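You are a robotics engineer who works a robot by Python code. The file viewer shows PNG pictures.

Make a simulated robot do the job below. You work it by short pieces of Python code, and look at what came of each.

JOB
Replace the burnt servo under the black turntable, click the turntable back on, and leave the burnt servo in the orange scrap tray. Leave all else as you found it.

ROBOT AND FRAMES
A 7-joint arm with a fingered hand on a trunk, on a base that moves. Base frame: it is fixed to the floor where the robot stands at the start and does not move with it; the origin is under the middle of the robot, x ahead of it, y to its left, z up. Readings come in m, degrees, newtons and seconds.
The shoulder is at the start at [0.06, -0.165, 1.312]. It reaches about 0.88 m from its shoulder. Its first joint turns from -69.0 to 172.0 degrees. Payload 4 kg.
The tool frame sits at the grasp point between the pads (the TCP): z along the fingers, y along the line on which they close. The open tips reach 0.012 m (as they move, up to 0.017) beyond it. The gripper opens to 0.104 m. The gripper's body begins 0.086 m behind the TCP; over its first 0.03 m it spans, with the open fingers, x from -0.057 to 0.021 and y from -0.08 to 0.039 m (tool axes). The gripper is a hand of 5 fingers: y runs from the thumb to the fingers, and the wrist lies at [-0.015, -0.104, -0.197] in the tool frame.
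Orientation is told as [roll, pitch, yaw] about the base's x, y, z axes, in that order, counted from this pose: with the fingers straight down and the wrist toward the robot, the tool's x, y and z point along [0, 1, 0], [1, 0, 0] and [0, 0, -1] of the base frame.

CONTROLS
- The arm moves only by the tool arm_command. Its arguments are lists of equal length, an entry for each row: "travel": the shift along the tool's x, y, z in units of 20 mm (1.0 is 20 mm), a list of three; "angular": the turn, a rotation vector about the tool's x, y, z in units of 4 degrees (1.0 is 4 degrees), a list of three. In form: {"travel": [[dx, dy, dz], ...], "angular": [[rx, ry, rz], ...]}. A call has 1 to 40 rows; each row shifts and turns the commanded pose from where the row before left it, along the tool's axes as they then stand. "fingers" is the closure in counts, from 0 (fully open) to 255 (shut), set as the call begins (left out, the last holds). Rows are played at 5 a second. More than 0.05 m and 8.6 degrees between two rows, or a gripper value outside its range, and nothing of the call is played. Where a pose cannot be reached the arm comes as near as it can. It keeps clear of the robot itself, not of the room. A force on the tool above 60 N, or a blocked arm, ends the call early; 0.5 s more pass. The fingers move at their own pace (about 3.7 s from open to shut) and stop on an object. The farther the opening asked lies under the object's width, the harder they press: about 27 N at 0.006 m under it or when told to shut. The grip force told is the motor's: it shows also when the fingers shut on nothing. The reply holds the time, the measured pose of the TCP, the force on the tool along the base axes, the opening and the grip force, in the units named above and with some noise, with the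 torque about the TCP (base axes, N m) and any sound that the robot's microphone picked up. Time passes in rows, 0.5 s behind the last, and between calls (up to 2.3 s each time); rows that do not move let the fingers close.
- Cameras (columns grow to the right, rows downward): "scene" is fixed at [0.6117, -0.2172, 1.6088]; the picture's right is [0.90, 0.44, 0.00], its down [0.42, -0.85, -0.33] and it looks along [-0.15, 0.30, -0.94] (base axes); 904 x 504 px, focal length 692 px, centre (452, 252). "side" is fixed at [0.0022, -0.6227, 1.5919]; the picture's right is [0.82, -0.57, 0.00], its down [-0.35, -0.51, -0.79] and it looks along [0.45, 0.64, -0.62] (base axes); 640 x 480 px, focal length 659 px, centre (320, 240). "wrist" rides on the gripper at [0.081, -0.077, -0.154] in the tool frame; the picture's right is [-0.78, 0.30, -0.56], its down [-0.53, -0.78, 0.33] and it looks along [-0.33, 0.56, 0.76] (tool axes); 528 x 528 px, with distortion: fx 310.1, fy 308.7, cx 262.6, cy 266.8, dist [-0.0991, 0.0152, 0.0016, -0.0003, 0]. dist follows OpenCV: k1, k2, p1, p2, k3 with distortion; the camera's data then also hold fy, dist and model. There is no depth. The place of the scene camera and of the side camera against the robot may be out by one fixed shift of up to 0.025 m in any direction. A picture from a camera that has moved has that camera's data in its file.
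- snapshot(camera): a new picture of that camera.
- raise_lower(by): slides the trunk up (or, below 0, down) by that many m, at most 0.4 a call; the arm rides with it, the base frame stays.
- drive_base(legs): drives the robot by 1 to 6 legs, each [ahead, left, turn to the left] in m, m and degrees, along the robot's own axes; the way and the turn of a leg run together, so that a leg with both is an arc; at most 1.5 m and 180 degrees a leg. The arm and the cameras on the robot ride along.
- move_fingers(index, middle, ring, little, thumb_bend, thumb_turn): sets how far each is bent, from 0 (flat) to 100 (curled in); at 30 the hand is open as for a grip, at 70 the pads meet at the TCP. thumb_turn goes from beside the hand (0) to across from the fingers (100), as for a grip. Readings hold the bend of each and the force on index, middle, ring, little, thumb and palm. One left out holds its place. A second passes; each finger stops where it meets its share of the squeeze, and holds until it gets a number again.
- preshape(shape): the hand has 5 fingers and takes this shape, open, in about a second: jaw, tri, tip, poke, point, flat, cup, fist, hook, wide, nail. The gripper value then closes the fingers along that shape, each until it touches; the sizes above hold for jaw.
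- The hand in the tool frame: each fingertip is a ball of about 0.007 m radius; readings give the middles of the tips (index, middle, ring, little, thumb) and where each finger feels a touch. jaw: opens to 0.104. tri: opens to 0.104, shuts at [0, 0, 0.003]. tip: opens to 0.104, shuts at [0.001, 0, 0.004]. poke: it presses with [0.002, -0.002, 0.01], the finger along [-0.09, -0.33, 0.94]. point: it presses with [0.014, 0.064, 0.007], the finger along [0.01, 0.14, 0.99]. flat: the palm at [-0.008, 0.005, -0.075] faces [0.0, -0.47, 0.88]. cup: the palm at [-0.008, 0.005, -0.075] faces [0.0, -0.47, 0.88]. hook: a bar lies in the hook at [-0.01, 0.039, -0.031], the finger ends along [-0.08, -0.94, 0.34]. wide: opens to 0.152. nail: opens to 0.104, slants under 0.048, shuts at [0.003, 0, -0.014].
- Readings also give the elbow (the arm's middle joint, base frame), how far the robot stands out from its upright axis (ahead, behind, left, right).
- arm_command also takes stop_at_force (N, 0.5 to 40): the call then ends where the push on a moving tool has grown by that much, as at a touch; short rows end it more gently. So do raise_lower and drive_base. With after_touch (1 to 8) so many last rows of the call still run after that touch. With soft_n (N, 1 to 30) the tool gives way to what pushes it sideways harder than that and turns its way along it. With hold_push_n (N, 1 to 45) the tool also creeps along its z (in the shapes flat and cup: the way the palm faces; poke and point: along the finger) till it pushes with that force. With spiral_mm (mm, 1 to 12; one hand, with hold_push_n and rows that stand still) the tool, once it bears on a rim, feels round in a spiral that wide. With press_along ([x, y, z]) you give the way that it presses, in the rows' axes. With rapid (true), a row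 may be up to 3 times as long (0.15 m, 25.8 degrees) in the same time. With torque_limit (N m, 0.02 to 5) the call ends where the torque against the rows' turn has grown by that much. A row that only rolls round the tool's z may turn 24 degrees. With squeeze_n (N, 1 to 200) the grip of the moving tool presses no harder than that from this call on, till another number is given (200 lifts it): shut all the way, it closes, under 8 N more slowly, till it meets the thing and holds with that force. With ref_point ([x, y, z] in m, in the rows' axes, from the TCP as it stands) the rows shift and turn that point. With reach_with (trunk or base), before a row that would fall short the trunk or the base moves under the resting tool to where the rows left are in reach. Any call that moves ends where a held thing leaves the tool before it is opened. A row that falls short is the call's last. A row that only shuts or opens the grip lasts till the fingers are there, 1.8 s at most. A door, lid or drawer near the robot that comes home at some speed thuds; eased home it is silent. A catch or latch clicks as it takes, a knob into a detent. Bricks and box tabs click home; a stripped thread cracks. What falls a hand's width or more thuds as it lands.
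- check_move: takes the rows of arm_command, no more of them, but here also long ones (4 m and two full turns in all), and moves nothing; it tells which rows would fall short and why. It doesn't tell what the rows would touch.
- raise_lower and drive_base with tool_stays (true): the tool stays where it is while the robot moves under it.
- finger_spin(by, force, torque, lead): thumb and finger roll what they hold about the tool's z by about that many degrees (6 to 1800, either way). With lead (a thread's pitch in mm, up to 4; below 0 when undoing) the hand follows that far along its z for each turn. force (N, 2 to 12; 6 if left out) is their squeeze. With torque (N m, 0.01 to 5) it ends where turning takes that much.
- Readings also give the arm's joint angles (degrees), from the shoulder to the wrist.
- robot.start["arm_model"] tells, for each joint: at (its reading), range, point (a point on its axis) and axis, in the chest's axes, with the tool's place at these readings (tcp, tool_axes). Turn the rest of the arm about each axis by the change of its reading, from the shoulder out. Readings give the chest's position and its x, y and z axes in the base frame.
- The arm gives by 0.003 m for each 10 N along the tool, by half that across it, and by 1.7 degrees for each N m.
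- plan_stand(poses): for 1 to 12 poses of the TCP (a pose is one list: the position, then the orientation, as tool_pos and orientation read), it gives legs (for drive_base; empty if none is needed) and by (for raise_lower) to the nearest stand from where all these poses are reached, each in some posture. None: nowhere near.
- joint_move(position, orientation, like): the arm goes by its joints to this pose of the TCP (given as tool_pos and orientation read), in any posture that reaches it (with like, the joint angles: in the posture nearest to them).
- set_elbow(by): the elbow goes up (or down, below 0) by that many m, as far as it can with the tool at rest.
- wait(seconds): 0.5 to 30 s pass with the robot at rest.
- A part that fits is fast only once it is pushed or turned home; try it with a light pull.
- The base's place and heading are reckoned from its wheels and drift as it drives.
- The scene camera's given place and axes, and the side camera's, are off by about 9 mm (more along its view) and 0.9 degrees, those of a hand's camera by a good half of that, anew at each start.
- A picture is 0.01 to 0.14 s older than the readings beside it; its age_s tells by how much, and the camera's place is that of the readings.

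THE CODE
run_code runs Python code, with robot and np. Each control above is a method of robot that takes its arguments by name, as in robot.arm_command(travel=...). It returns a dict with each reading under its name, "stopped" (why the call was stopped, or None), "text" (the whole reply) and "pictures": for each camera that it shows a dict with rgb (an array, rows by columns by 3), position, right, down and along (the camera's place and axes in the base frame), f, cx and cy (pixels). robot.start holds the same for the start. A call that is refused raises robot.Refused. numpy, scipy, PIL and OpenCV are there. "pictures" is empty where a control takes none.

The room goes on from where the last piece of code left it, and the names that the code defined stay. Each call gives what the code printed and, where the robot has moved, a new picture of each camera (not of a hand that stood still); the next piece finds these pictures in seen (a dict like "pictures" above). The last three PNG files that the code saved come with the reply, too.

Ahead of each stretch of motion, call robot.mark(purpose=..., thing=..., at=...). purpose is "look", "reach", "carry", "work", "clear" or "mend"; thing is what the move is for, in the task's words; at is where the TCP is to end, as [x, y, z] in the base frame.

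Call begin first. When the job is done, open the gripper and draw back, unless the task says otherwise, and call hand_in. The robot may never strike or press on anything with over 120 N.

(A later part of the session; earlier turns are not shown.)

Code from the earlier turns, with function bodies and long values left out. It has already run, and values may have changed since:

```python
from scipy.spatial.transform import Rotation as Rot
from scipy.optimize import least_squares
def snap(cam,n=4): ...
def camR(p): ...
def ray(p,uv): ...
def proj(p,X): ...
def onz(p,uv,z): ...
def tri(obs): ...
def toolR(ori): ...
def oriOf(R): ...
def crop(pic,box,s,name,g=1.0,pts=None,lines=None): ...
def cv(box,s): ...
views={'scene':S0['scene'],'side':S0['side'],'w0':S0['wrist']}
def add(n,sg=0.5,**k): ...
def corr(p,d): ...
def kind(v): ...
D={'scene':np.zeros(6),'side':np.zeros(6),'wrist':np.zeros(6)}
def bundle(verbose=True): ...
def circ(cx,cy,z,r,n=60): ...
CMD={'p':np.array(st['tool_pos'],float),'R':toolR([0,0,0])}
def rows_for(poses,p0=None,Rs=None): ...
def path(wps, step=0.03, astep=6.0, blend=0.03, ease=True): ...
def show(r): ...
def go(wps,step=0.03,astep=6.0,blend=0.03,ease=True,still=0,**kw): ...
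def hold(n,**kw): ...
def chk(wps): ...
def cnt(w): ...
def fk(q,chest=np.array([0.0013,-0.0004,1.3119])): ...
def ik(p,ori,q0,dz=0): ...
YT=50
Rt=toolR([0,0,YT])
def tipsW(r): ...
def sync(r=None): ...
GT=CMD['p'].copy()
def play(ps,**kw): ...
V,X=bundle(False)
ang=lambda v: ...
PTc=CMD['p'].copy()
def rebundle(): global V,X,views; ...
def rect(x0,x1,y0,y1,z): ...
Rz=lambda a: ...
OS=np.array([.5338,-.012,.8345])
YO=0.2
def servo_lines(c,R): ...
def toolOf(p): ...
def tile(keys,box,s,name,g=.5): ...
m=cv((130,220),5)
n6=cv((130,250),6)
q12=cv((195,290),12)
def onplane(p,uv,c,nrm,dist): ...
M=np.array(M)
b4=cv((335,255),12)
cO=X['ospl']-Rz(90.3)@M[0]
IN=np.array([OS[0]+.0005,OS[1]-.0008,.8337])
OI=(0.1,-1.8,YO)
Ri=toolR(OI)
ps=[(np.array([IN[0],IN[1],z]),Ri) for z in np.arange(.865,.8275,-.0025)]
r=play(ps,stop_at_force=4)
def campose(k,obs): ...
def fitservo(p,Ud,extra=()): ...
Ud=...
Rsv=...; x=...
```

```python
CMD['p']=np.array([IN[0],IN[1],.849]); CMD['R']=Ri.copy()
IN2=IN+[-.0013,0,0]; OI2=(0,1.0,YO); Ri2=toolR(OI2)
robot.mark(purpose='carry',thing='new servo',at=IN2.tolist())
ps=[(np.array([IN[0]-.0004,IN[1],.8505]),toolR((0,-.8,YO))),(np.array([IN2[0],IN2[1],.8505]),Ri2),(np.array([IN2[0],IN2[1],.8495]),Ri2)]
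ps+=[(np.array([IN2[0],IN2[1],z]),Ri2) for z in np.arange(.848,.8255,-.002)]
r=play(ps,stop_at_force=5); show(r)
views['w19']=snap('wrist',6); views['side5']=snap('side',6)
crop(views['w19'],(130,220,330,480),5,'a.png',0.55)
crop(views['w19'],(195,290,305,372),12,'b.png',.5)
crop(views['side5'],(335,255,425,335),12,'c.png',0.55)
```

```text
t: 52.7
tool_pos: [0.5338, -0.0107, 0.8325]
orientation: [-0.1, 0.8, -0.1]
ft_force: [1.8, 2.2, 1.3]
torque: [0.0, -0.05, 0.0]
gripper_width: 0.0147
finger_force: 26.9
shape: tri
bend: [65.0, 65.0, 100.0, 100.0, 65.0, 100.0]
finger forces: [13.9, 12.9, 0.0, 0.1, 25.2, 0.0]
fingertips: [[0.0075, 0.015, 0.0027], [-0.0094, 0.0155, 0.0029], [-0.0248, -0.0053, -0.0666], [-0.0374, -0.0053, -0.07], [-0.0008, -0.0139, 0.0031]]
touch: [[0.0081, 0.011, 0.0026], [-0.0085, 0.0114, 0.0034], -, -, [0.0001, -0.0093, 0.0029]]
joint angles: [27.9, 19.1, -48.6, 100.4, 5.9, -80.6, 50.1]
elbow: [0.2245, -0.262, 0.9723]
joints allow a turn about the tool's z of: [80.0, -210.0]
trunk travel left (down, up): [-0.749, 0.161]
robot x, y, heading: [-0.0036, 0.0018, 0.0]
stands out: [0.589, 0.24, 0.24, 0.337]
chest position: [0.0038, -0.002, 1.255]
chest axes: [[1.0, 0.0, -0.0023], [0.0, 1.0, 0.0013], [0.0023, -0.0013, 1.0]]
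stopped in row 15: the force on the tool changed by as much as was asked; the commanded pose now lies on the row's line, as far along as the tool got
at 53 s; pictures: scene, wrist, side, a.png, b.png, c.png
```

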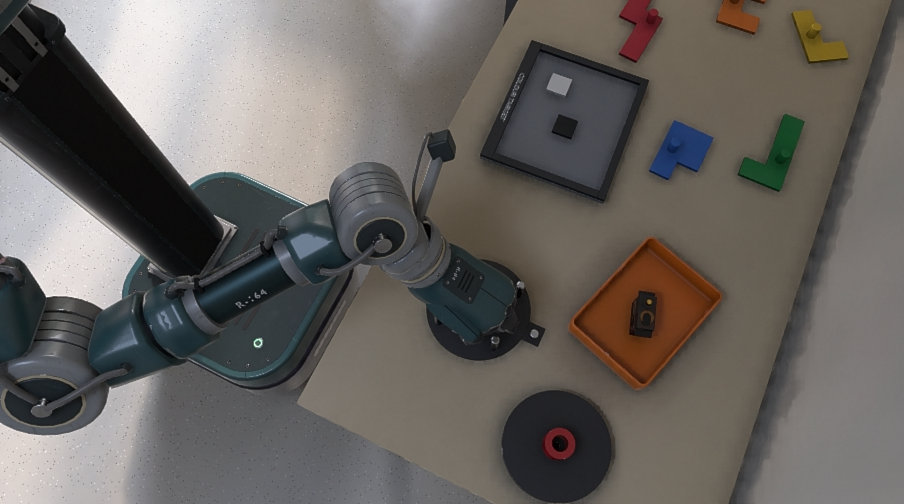

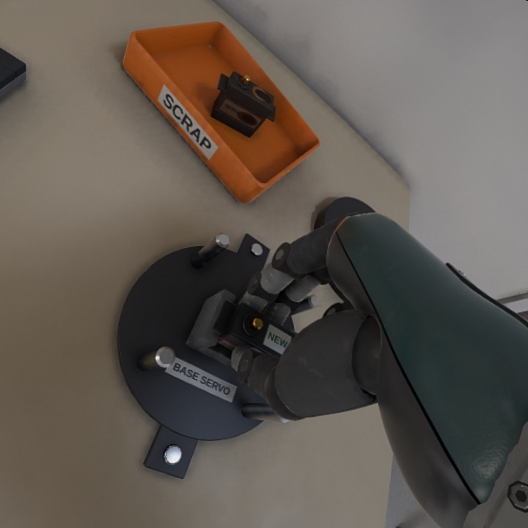

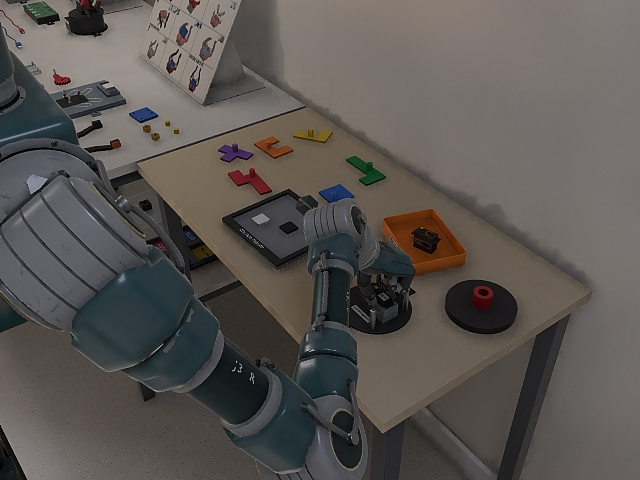

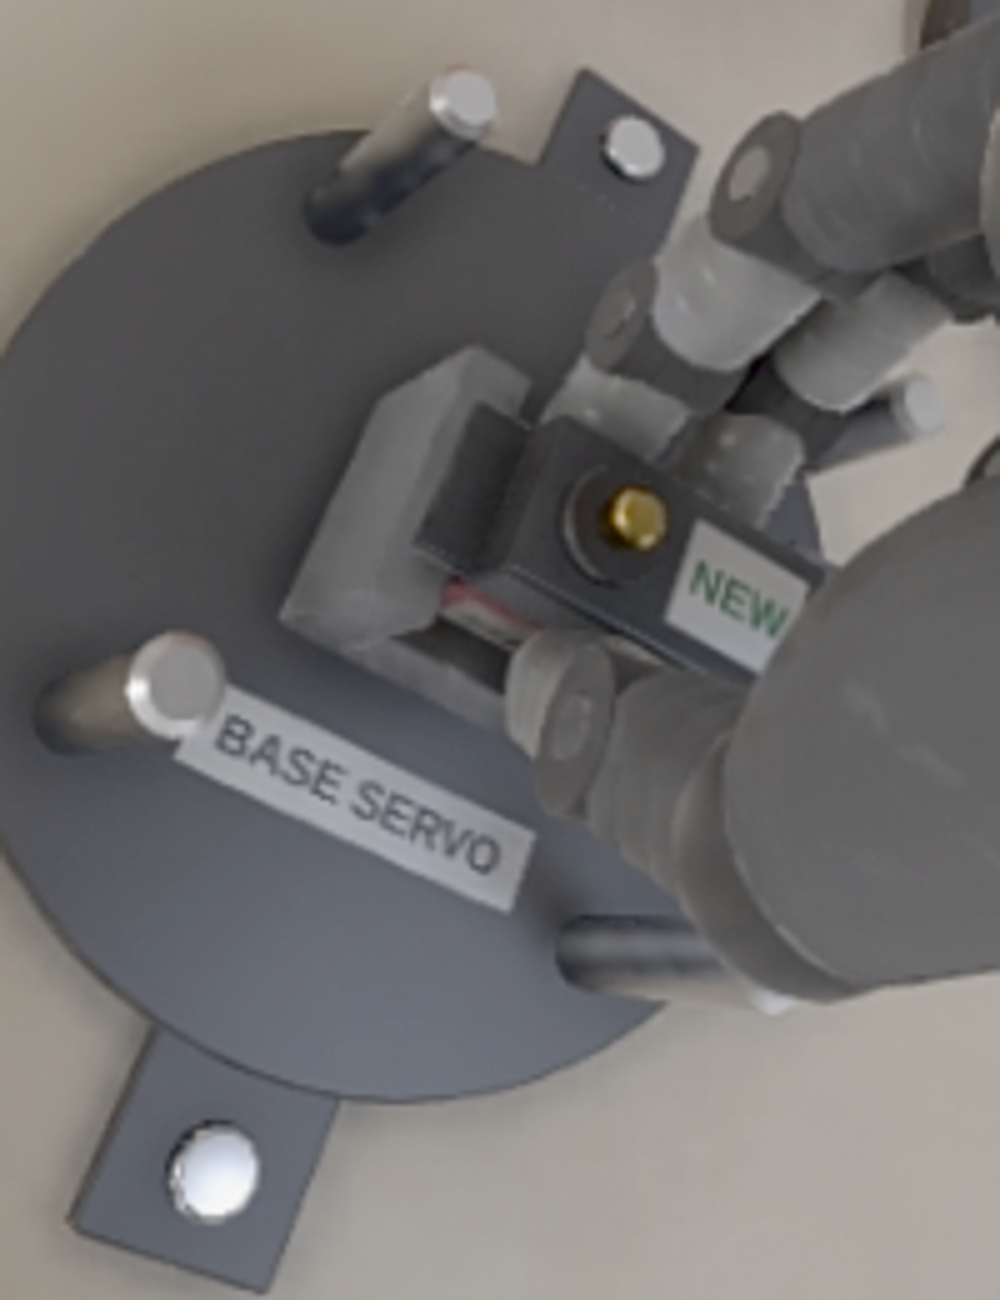

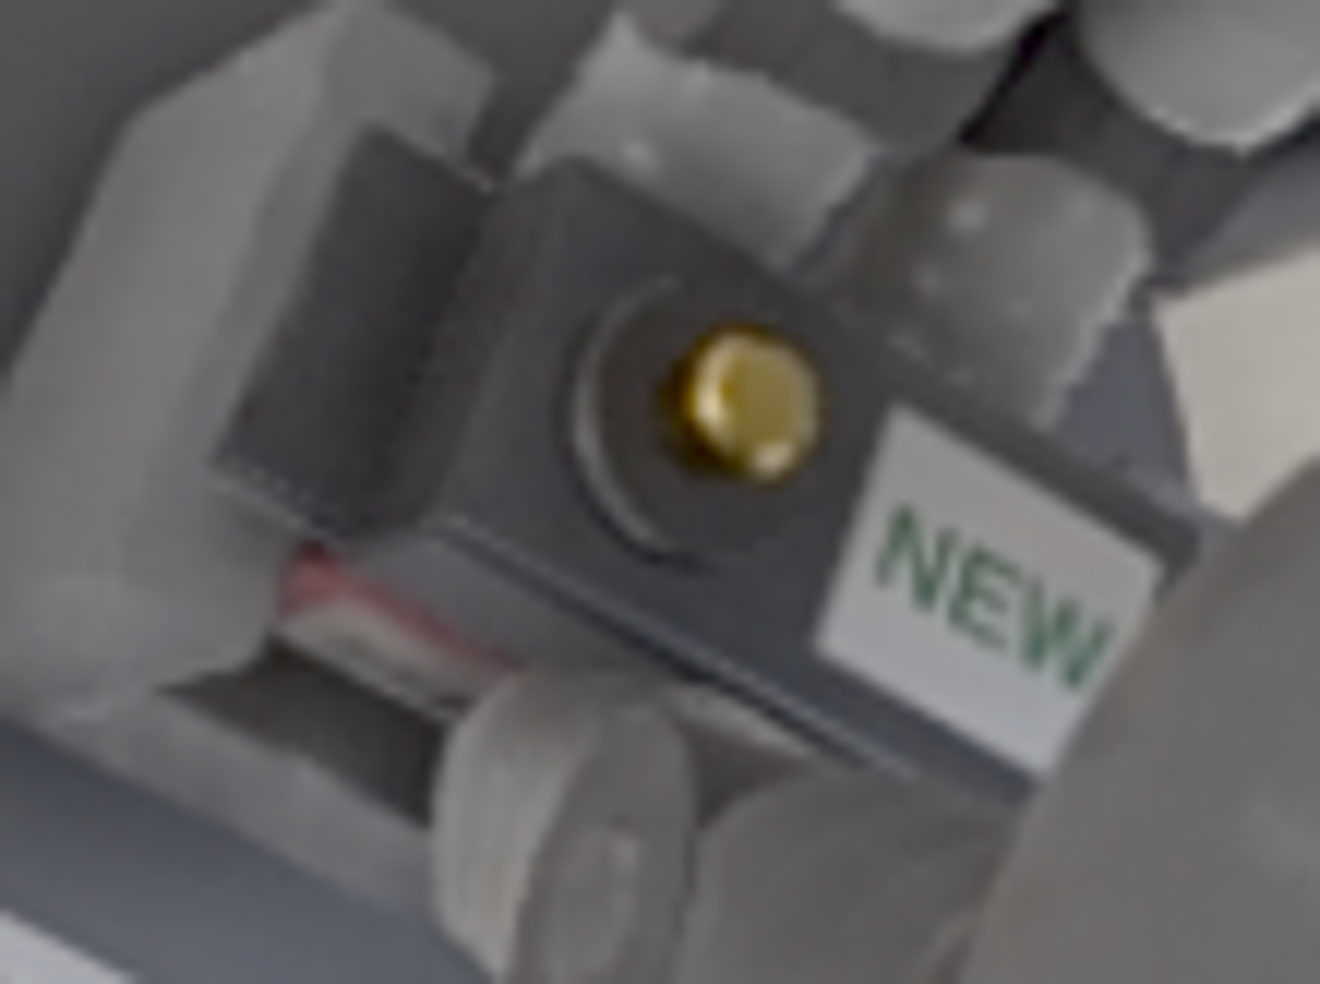

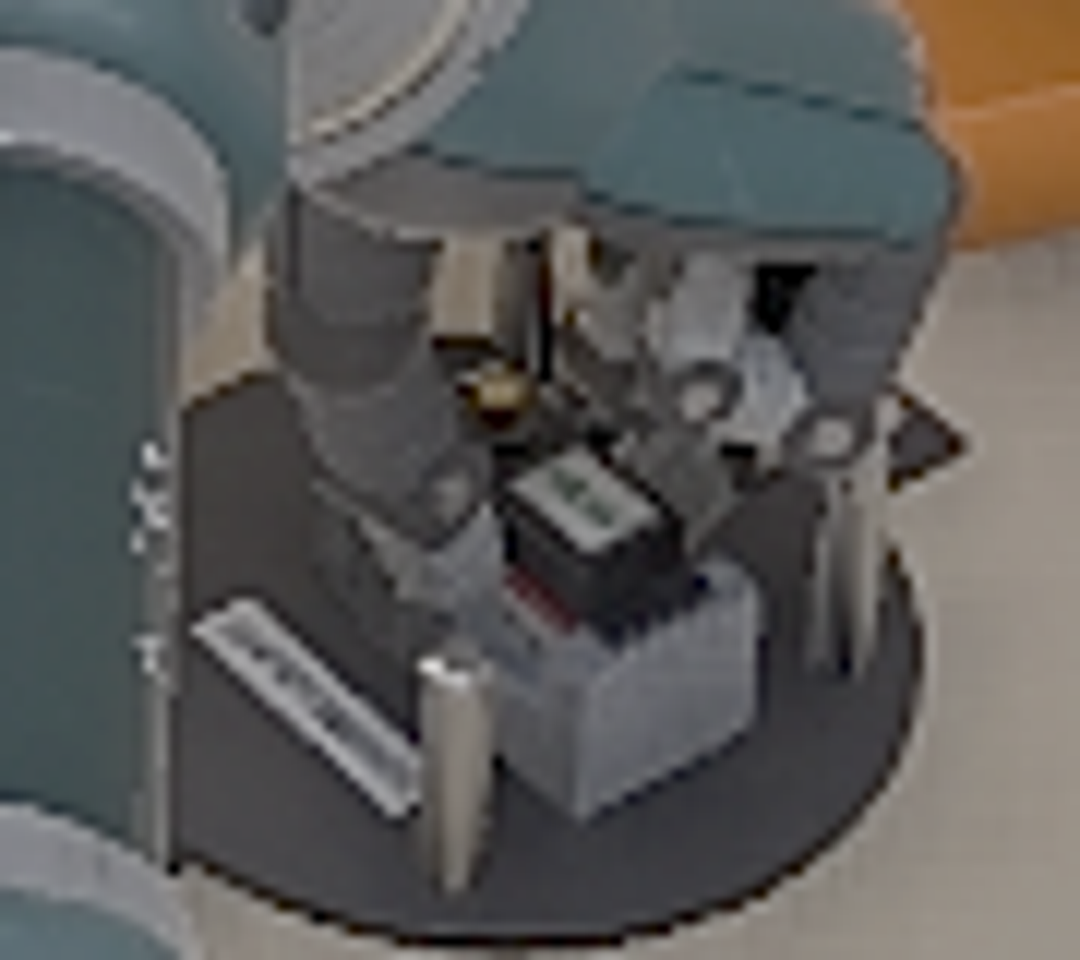

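```python
campose('w19',dict(pA=m(178,685),pB=m(466,100),pC=m(919,404),boltR=m(636,146),boltL=m(214,1170),s1=m(173,757),s2=m(512,913),s3=m(538,833),h3=m(474,344),h4=m(531,381),h5=m(278,617)))
Ud={0:q12(757,402),1:q12(899,406),2:q12(813,650),3:q12(1165,566),4:q12(580,155),5:q12(373,122)}
x,Rsv=fitservo(V['w19'],Ud,[(V['side'],M[0],np.array(b4(499,382))),(V['side'],M[1],np.array(b4(580,446))),(V['side'],M[2],np.array(b4(508,487))),(V['side'],M[3],np.array(b4(661,510)))])
print(cO)
```

```text
w19 cam shift [ 0.3  0.3 -0.7] [-0.08  0.    0.02] 1.7
[ 0.5337 -0.0121  0.8404] [-0.07 -0.01  0.18] bottom [ 0.5337 -0.0121  0.8044] 1.8
[ 0.53438637 -0.01146902  0.84067085]
at 53 s; pictures: none, as the robot has not moved
```

```python
CMD['p']=np.array([IN2[0],IN2[1],.8328]); CMD['R']=Ri2.copy()
robot.mark(purpose='clear',thing='new servo',at=[IN2[0],IN2[1],.885])
r=hold(1,fingers=cnt(.036)); show(r)
views['w20']=snap('wrist',6)
robot.mark(purpose='reach',thing='black turntable',at=PTc.tolist())
r=go([((IN2[0],IN2[1],.89),OI2),((PTc[0],PTc[1],.885),(0,0,YT)),((PTc[0],PTc[1],.8275),(0,0,YT))],step=.022,blend=.022,fingers=cnt(.052)); show(r)
views['w21']=snap('wrist',6); views['scene6']=snap('scene',8); views['side6']=snap('side',8)
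crop(views['w21'],(100,210,360,480),4,'a.png',0.6)
crop(views['scene6'],(405,235,555,370),8,'b.png',0.6)
crop(views['side6'],(325,255,425,345),12,'c.png',0.6)
```

```text
t: 54.2
tool_pos: [0.5339, -0.0111, 0.8326]
orientation: [-0.1, 0.9, -0.1]
ft_force: [0.0, -0.1, -0.4]
mean force: [0.53, 0.72, 0.58]
torque: [-0.02, -0.01, -0.03]
gripper_width: 0.0369
finger_force: 0.1
shape: tri
bend: [56.0, 56.0, 96.0, 98.0, 56.0, 100.0]
finger forces: [0.0, 0.0, 0.0, 0.1, 0.0, 0.0]
fingertips: [[0.0077, 0.0257, 0.0041], [-0.0096, 0.0251, 0.0033], [-0.0249, -0.0059, -0.057], [-0.0371, -0.0079, -0.0645], [0.0001, -0.0259, 0.0028]]
joint angles: [27.8, 19.2, -48.6, 100.5, 6.0, -80.6, 50.1]
elbow: [0.2255, -0.2628, 0.9719]
joints allow a turn about the tool's z of: [80.0, -210.0]
trunk travel left (down, up): [-0.749, 0.161]
robot x, y, heading: [-0.0036, 0.0018, 0.0]
stands out: [0.596, 0.24, 0.24, 0.338]
chest position: [0.0037, -0.0024, 1.255]
chest axes: [[1.0, -0.0001, -0.0022], [0.0001, 1.0, 0.0016], [0.0022, -0.0016, 1.0]]
t: 57.7
tool_pos: [0.6754, -0.1113, 0.8269]
orientation: [-0.2, -0.1, 50.0]
ft_force: [0.1, -0.7, 0.7]
torque: [0.01, 0.02, -0.01]
gripper_width: 0.0509
finger_force: 0.0
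shape: tri
bend: [50.0, 50.0, 95.0, 96.0, 51.0, 100.0]
finger forces: [0.0, 0.0, 0.0, 0.0, 0.0, 0.1]
fingertips: [[0.008, 0.0329, 0.0037], [-0.0094, 0.0335, 0.0044], [-0.025, -0.007, -0.0555], [-0.037, -0.0082, -0.0617], [-0.001, -0.0335, 0.0032]]
joint angles: [48.1, 22.5, -42.3, 56.1, 65.8, -57.6, -39.4]
elbow: [0.3059, -0.2862, 1.0508]
joints allow a turn about the tool's z of: [140.0, -30.0]
trunk travel left (down, up): [-0.749, 0.161]
robot x, y, heading: [-0.0036, 0.0018, 0.0]
stands out: [0.738, 0.24, 0.24, 0.362]
chest position: [0.0036, -0.0027, 1.2537]
chest axes: [[1.0, 0.0, -0.0031], [0.0, 1.0, 0.0022], [0.0031, -0.0022, 1.0]]
at 58 s; pictures: scene, wrist, side, a.png, b.png, c.png
```

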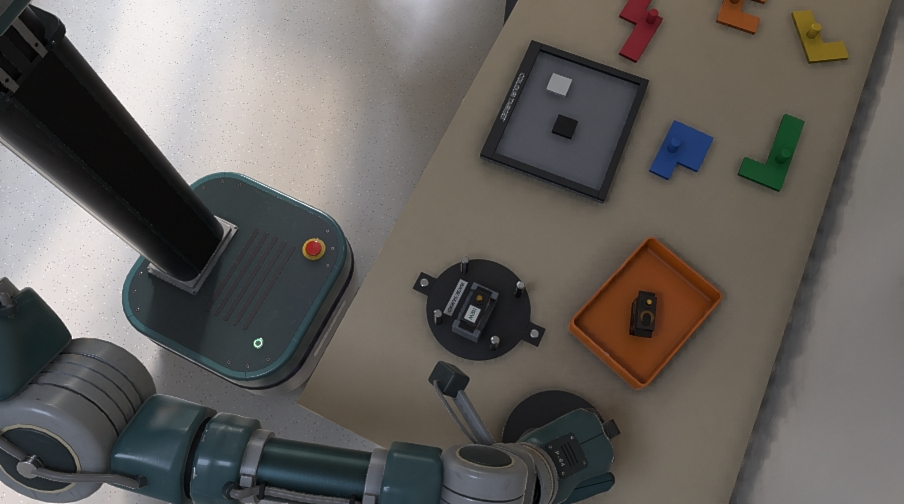

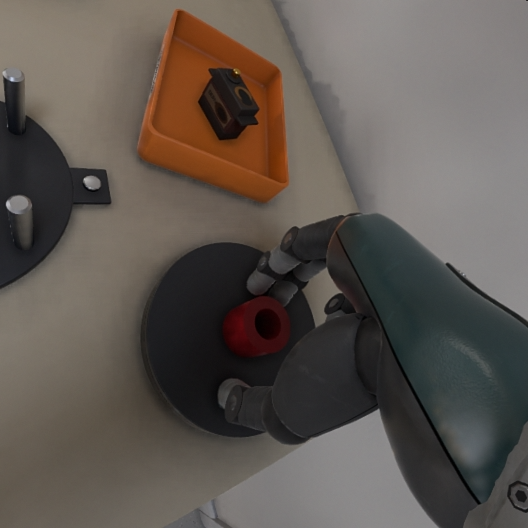

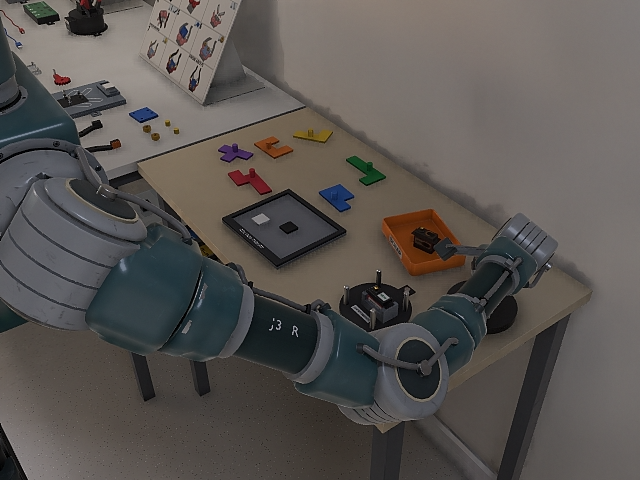

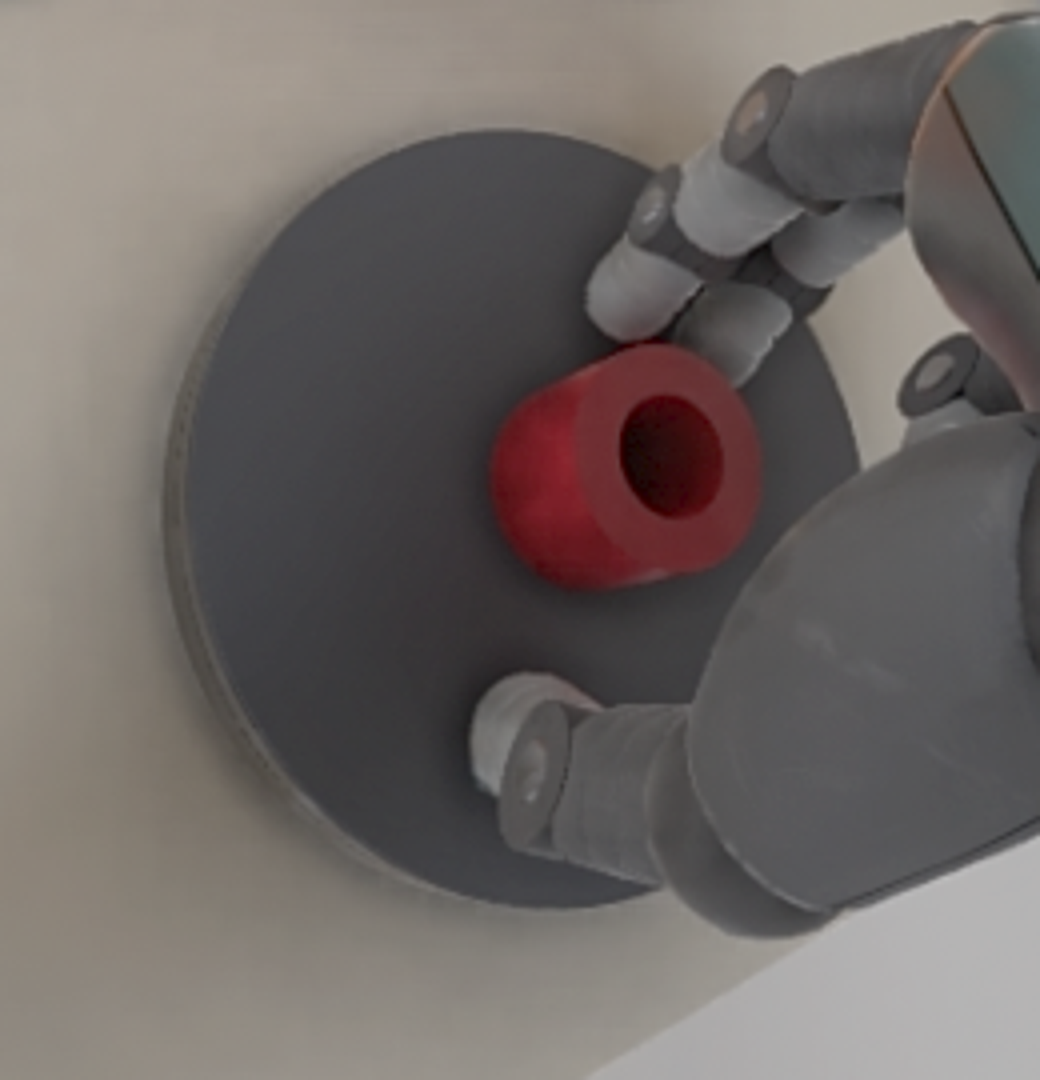

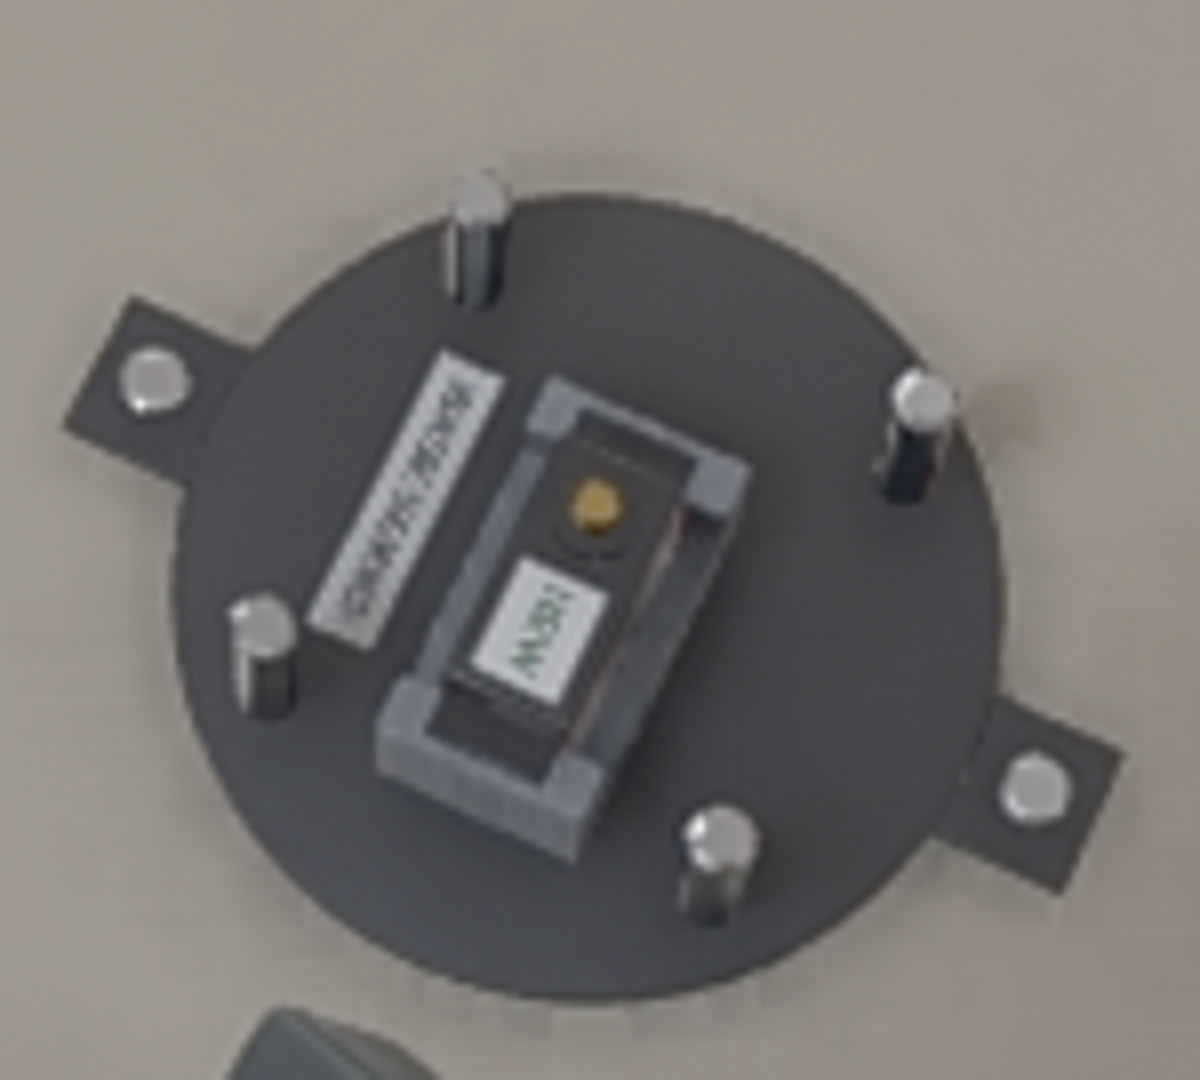

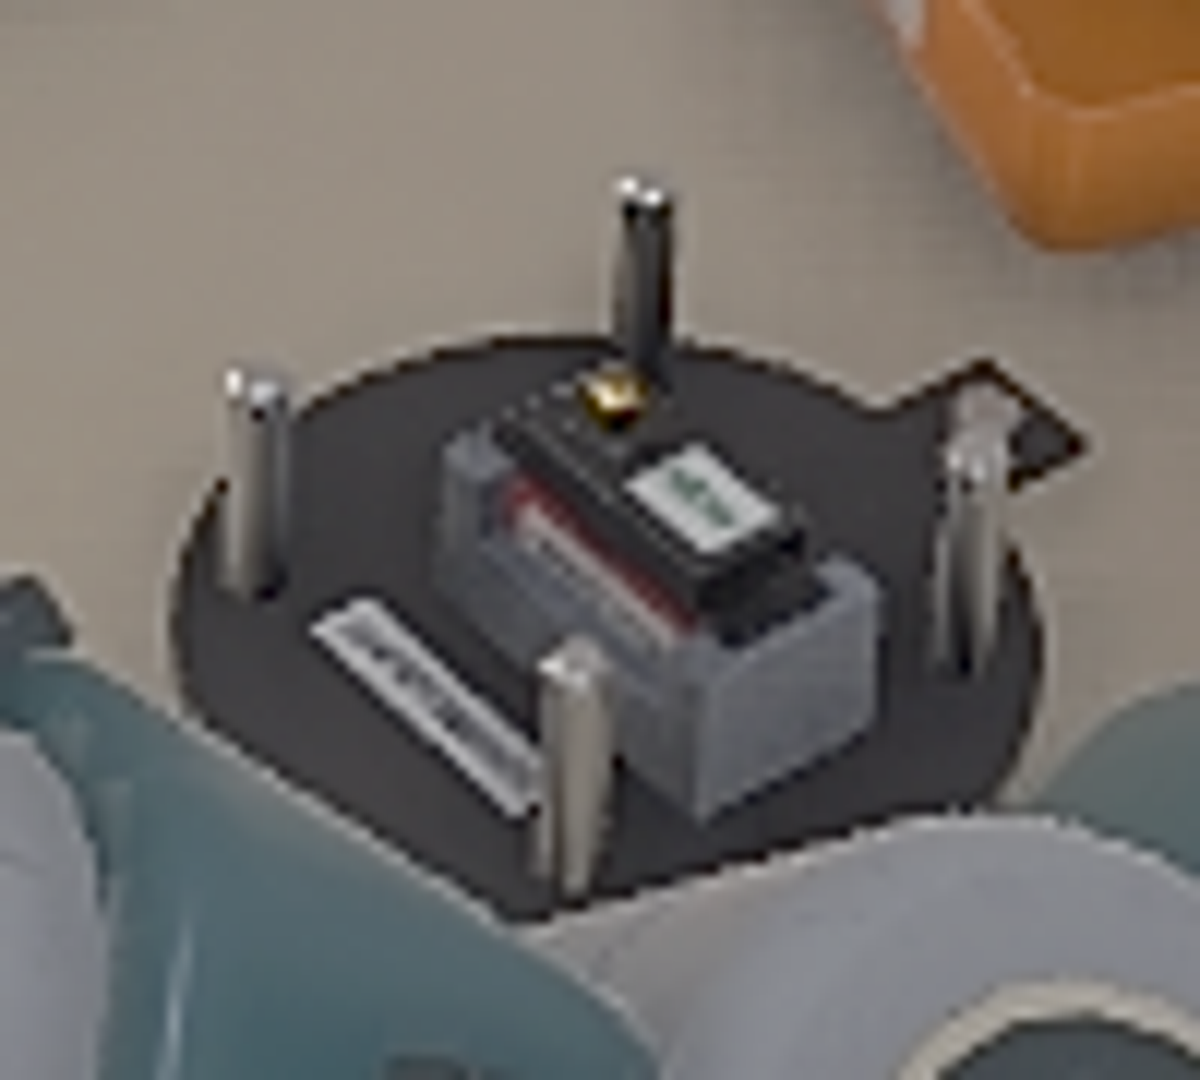

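```python
q=CMD['p']+Rt@np.array([-.0008,.002,.0005])
r=play([(q,Rt)]*10,fingers=255); show(r)
if r['finger_force']<22: r=hold(2); show(r)
views['w22']=snap('wrist',6)
if r['finger_force']>22 and r['gripper_width']>.018:
    robot.mark(purpose='carry',thing='black turntable',at=GT.tolist())
    r=go([((q[0],q[1],.897),(0,0,YT)),((GT[0],GT[1],.897),(0,0,YT)),((GT[0],GT[1],.878),(0,0,YT))],step=.02,blend=.02); show(r)
    views['w23']=snap('wrist',8); views['scene7']=snap('scene',8); views['side7']=snap('side',6)
    crop(views['w23'],(70,220,330,460),5,'a.png',0.55)
    crop(views['w4'],(70,220,330,460),5,'b.png',0.55)
    crop(views['scene7'],(405,235,555,370),8,'c.png',0.6)
```

```text
t: 60.0
tool_pos: [0.6775, -0.11, 0.8262]
orientation: [-0.3, -0.1, 50.0]
ft_force: [-1.1, 0.5, -0.2]
mean force: [0.05, 0.07, 0.07]
torque: [0.05, -0.01, 0.06]
gripper_width: 0.0243
finger_force: 18.8
shape: tri
bend: [59.0, 60.0, 100.0, 100.0, 62.0, 100.0]
finger forces: [8.8, 8.2, 0.1, 0.1, 16.7, 0.0]
fingertips: [[0.0078, 0.0211, 0.0034], [-0.009, 0.0196, 0.0027], [-0.0238, -0.0069, -0.0629], [-0.0359, -0.0073, -0.0679], [-0.0001, -0.0184, 0.0031]]
touch: [[0.0059, 0.0169, 0.0034], [-0.0069, 0.0161, 0.0028], -, -, [0.0, -0.0129, 0.0027]]
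joint angles: [48.3, 22.0, -42.3, 55.2, 65.8, -57.4, -39.8]
elbow: [0.3091, -0.2778, 1.0527]
joints allow a turn about the tool's z of: [130.0, -30.0]
trunk travel left (down, up): [-0.749, 0.161]
robot x, y, heading: [-0.0036, 0.0018, 0.0]
stands out: [0.74, 0.24, 0.24, 0.359]
chest position: [0.0036, -0.0026, 1.2536]
chest axes: [[1.0, 0.0001, -0.0031], [-0.0001, 1.0, 0.0022], [0.0031, -0.0022, 1.0]]
t: 60.6
tool_pos: [0.6776, -0.1101, 0.8262]
orientation: [-0.3, -0.1, 50.0]
ft_force: [-0.6, 0.4, -0.1]
mean force: [-0.3, 0.28, 0.18]
torque: [0.07, -0.01, 0.0]
gripper_width: 0.0243
finger_force: 18.2
shape: tri
bend: [59.0, 61.0, 100.0, 100.0, 62.0, 100.0]
finger forces: [8.6, 8.2, 0.1, 0.0, 16.6, 0.1]
fingertips: [[0.0078, 0.0211, 0.0034], [-0.009, 0.0196, 0.0027], [-0.0244, -0.0062, -0.0647], [-0.0367, -0.006, -0.0702], [-0.0001, -0.0184, 0.0031]]
touch: [[0.006, 0.0173, 0.0039], [-0.0067, 0.0159, 0.0035], -, -, [-0.0003, -0.0133, 0.0036]]
joint angles: [48.3, 22.0, -42.3, 55.1, 65.8, -57.4, -39.8]
elbow: [0.3091, -0.2778, 1.0527]
joints allow a turn about the tool's z of: [130.0, -30.0]
trunk travel left (down, up): [-0.749, 0.161]
robot x, y, heading: [-0.0036, 0.0018, 0.0]
stands out: [0.74, 0.24, 0.24, 0.359]
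chest position: [0.0036, -0.0026, 1.2536]
chest axes: [[1.0, 0.0, -0.0031], [0.0, 1.0, 0.0022], [0.0031, -0.0022, 1.0]]
at 61 s; pictures: scene, wrist, side
```

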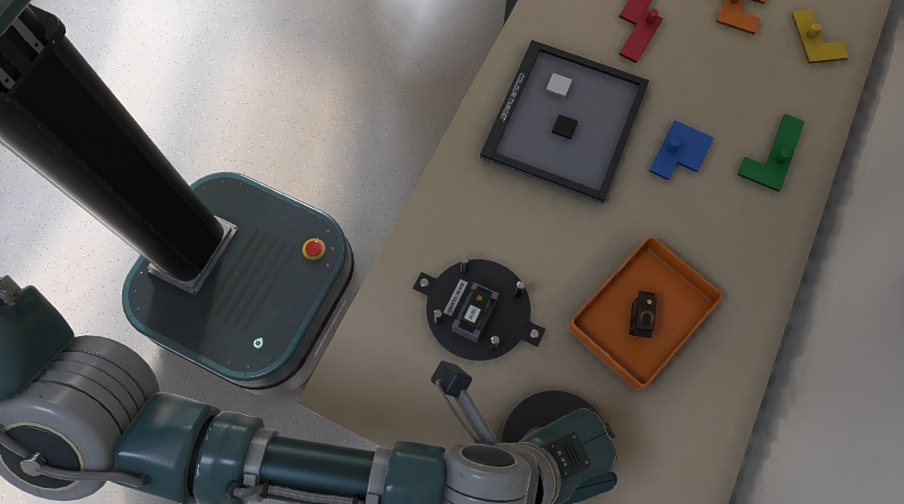

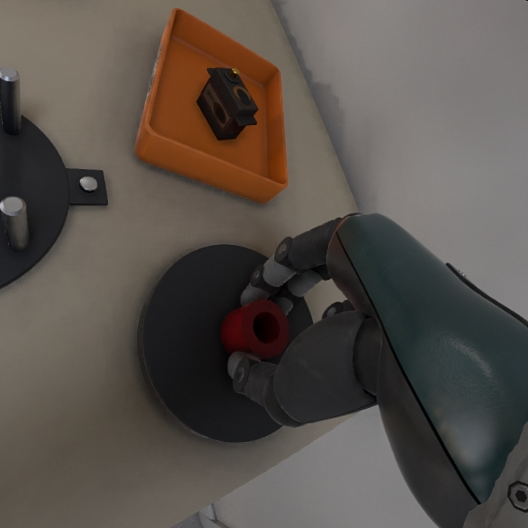

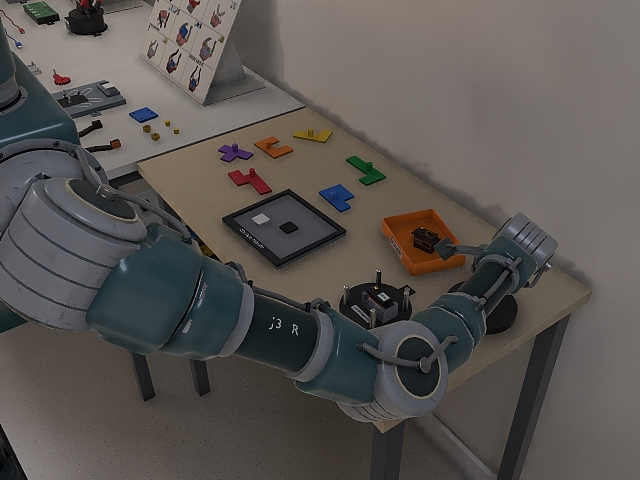

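```python
robot.mark(purpose='carry',thing='black turntable',at=GT.tolist())
r=go([((q[0],q[1],.897),(0,0,YT)),((GT[0],GT[1],.897),(0,0,YT)),((GT[0],GT[1],.878),(0,0,YT))],step=.02,blend=.02,fingers=255); show(r)
views['w23']=snap('wrist',8); views['scene7']=snap('scene',8); views['side7']=snap('side',6)
crop(views['w23'],(70,220,330,460),5,'a.png',0.55)
crop(views['w4'],(70,220,330,460),5,'b.png',0.55)
crop(views['scene7'],(405,235,555,370),8,'c.png',0.6)
```

```text
t: 63.9
tool_pos: [0.5339, -0.005, 0.8773]
orientation: [-0.3, 0.0, 50.0]
ft_force: [0.2, -1.0, -1.8]
torque: [-0.01, -0.01, -0.01]
gripper_width: 0.0231
finger_force: 27.2
shape: tri
bend: [60.0, 61.0, 100.0, 100.0, 62.0, 100.0]
finger forces: [12.0, 11.7, 0.0, 0.1, 23.6, 0.0]
fingertips: [[0.0086, 0.021, 0.0044], [-0.009, 0.0196, 0.0027], [-0.0251, -0.0035, -0.0648], [-0.0368, -0.0062, -0.0706], [0.001, -0.0171, 0.0032]]
touch: [[0.0068, 0.0166, 0.0039], [-0.0061, 0.0158, 0.0042], -, -, [0.0, -0.0131, 0.0025]]
joint angles: [37.0, 29.0, -48.5, 99.5, 47.4, -65.8, -2.1]
elbow: [0.256, -0.3195, 1.0178]
joints allow a turn about the tool's z of: [110.0, -170.0]
trunk travel left (down, up): [-0.749, 0.161]
robot x, y, heading: [-0.0036, 0.0018, 0.0]
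stands out: [0.596, 0.24, 0.24, 0.397]
chest position: [0.003, -0.0031, 1.2529]
chest axes: [[1.0, 0.0, -0.0026], [0.0, 1.0, 0.002], [0.0026, -0.002, 1.0]]
at 64 s; pictures: scene, wrist, side, a.png, b.png, c.png
```

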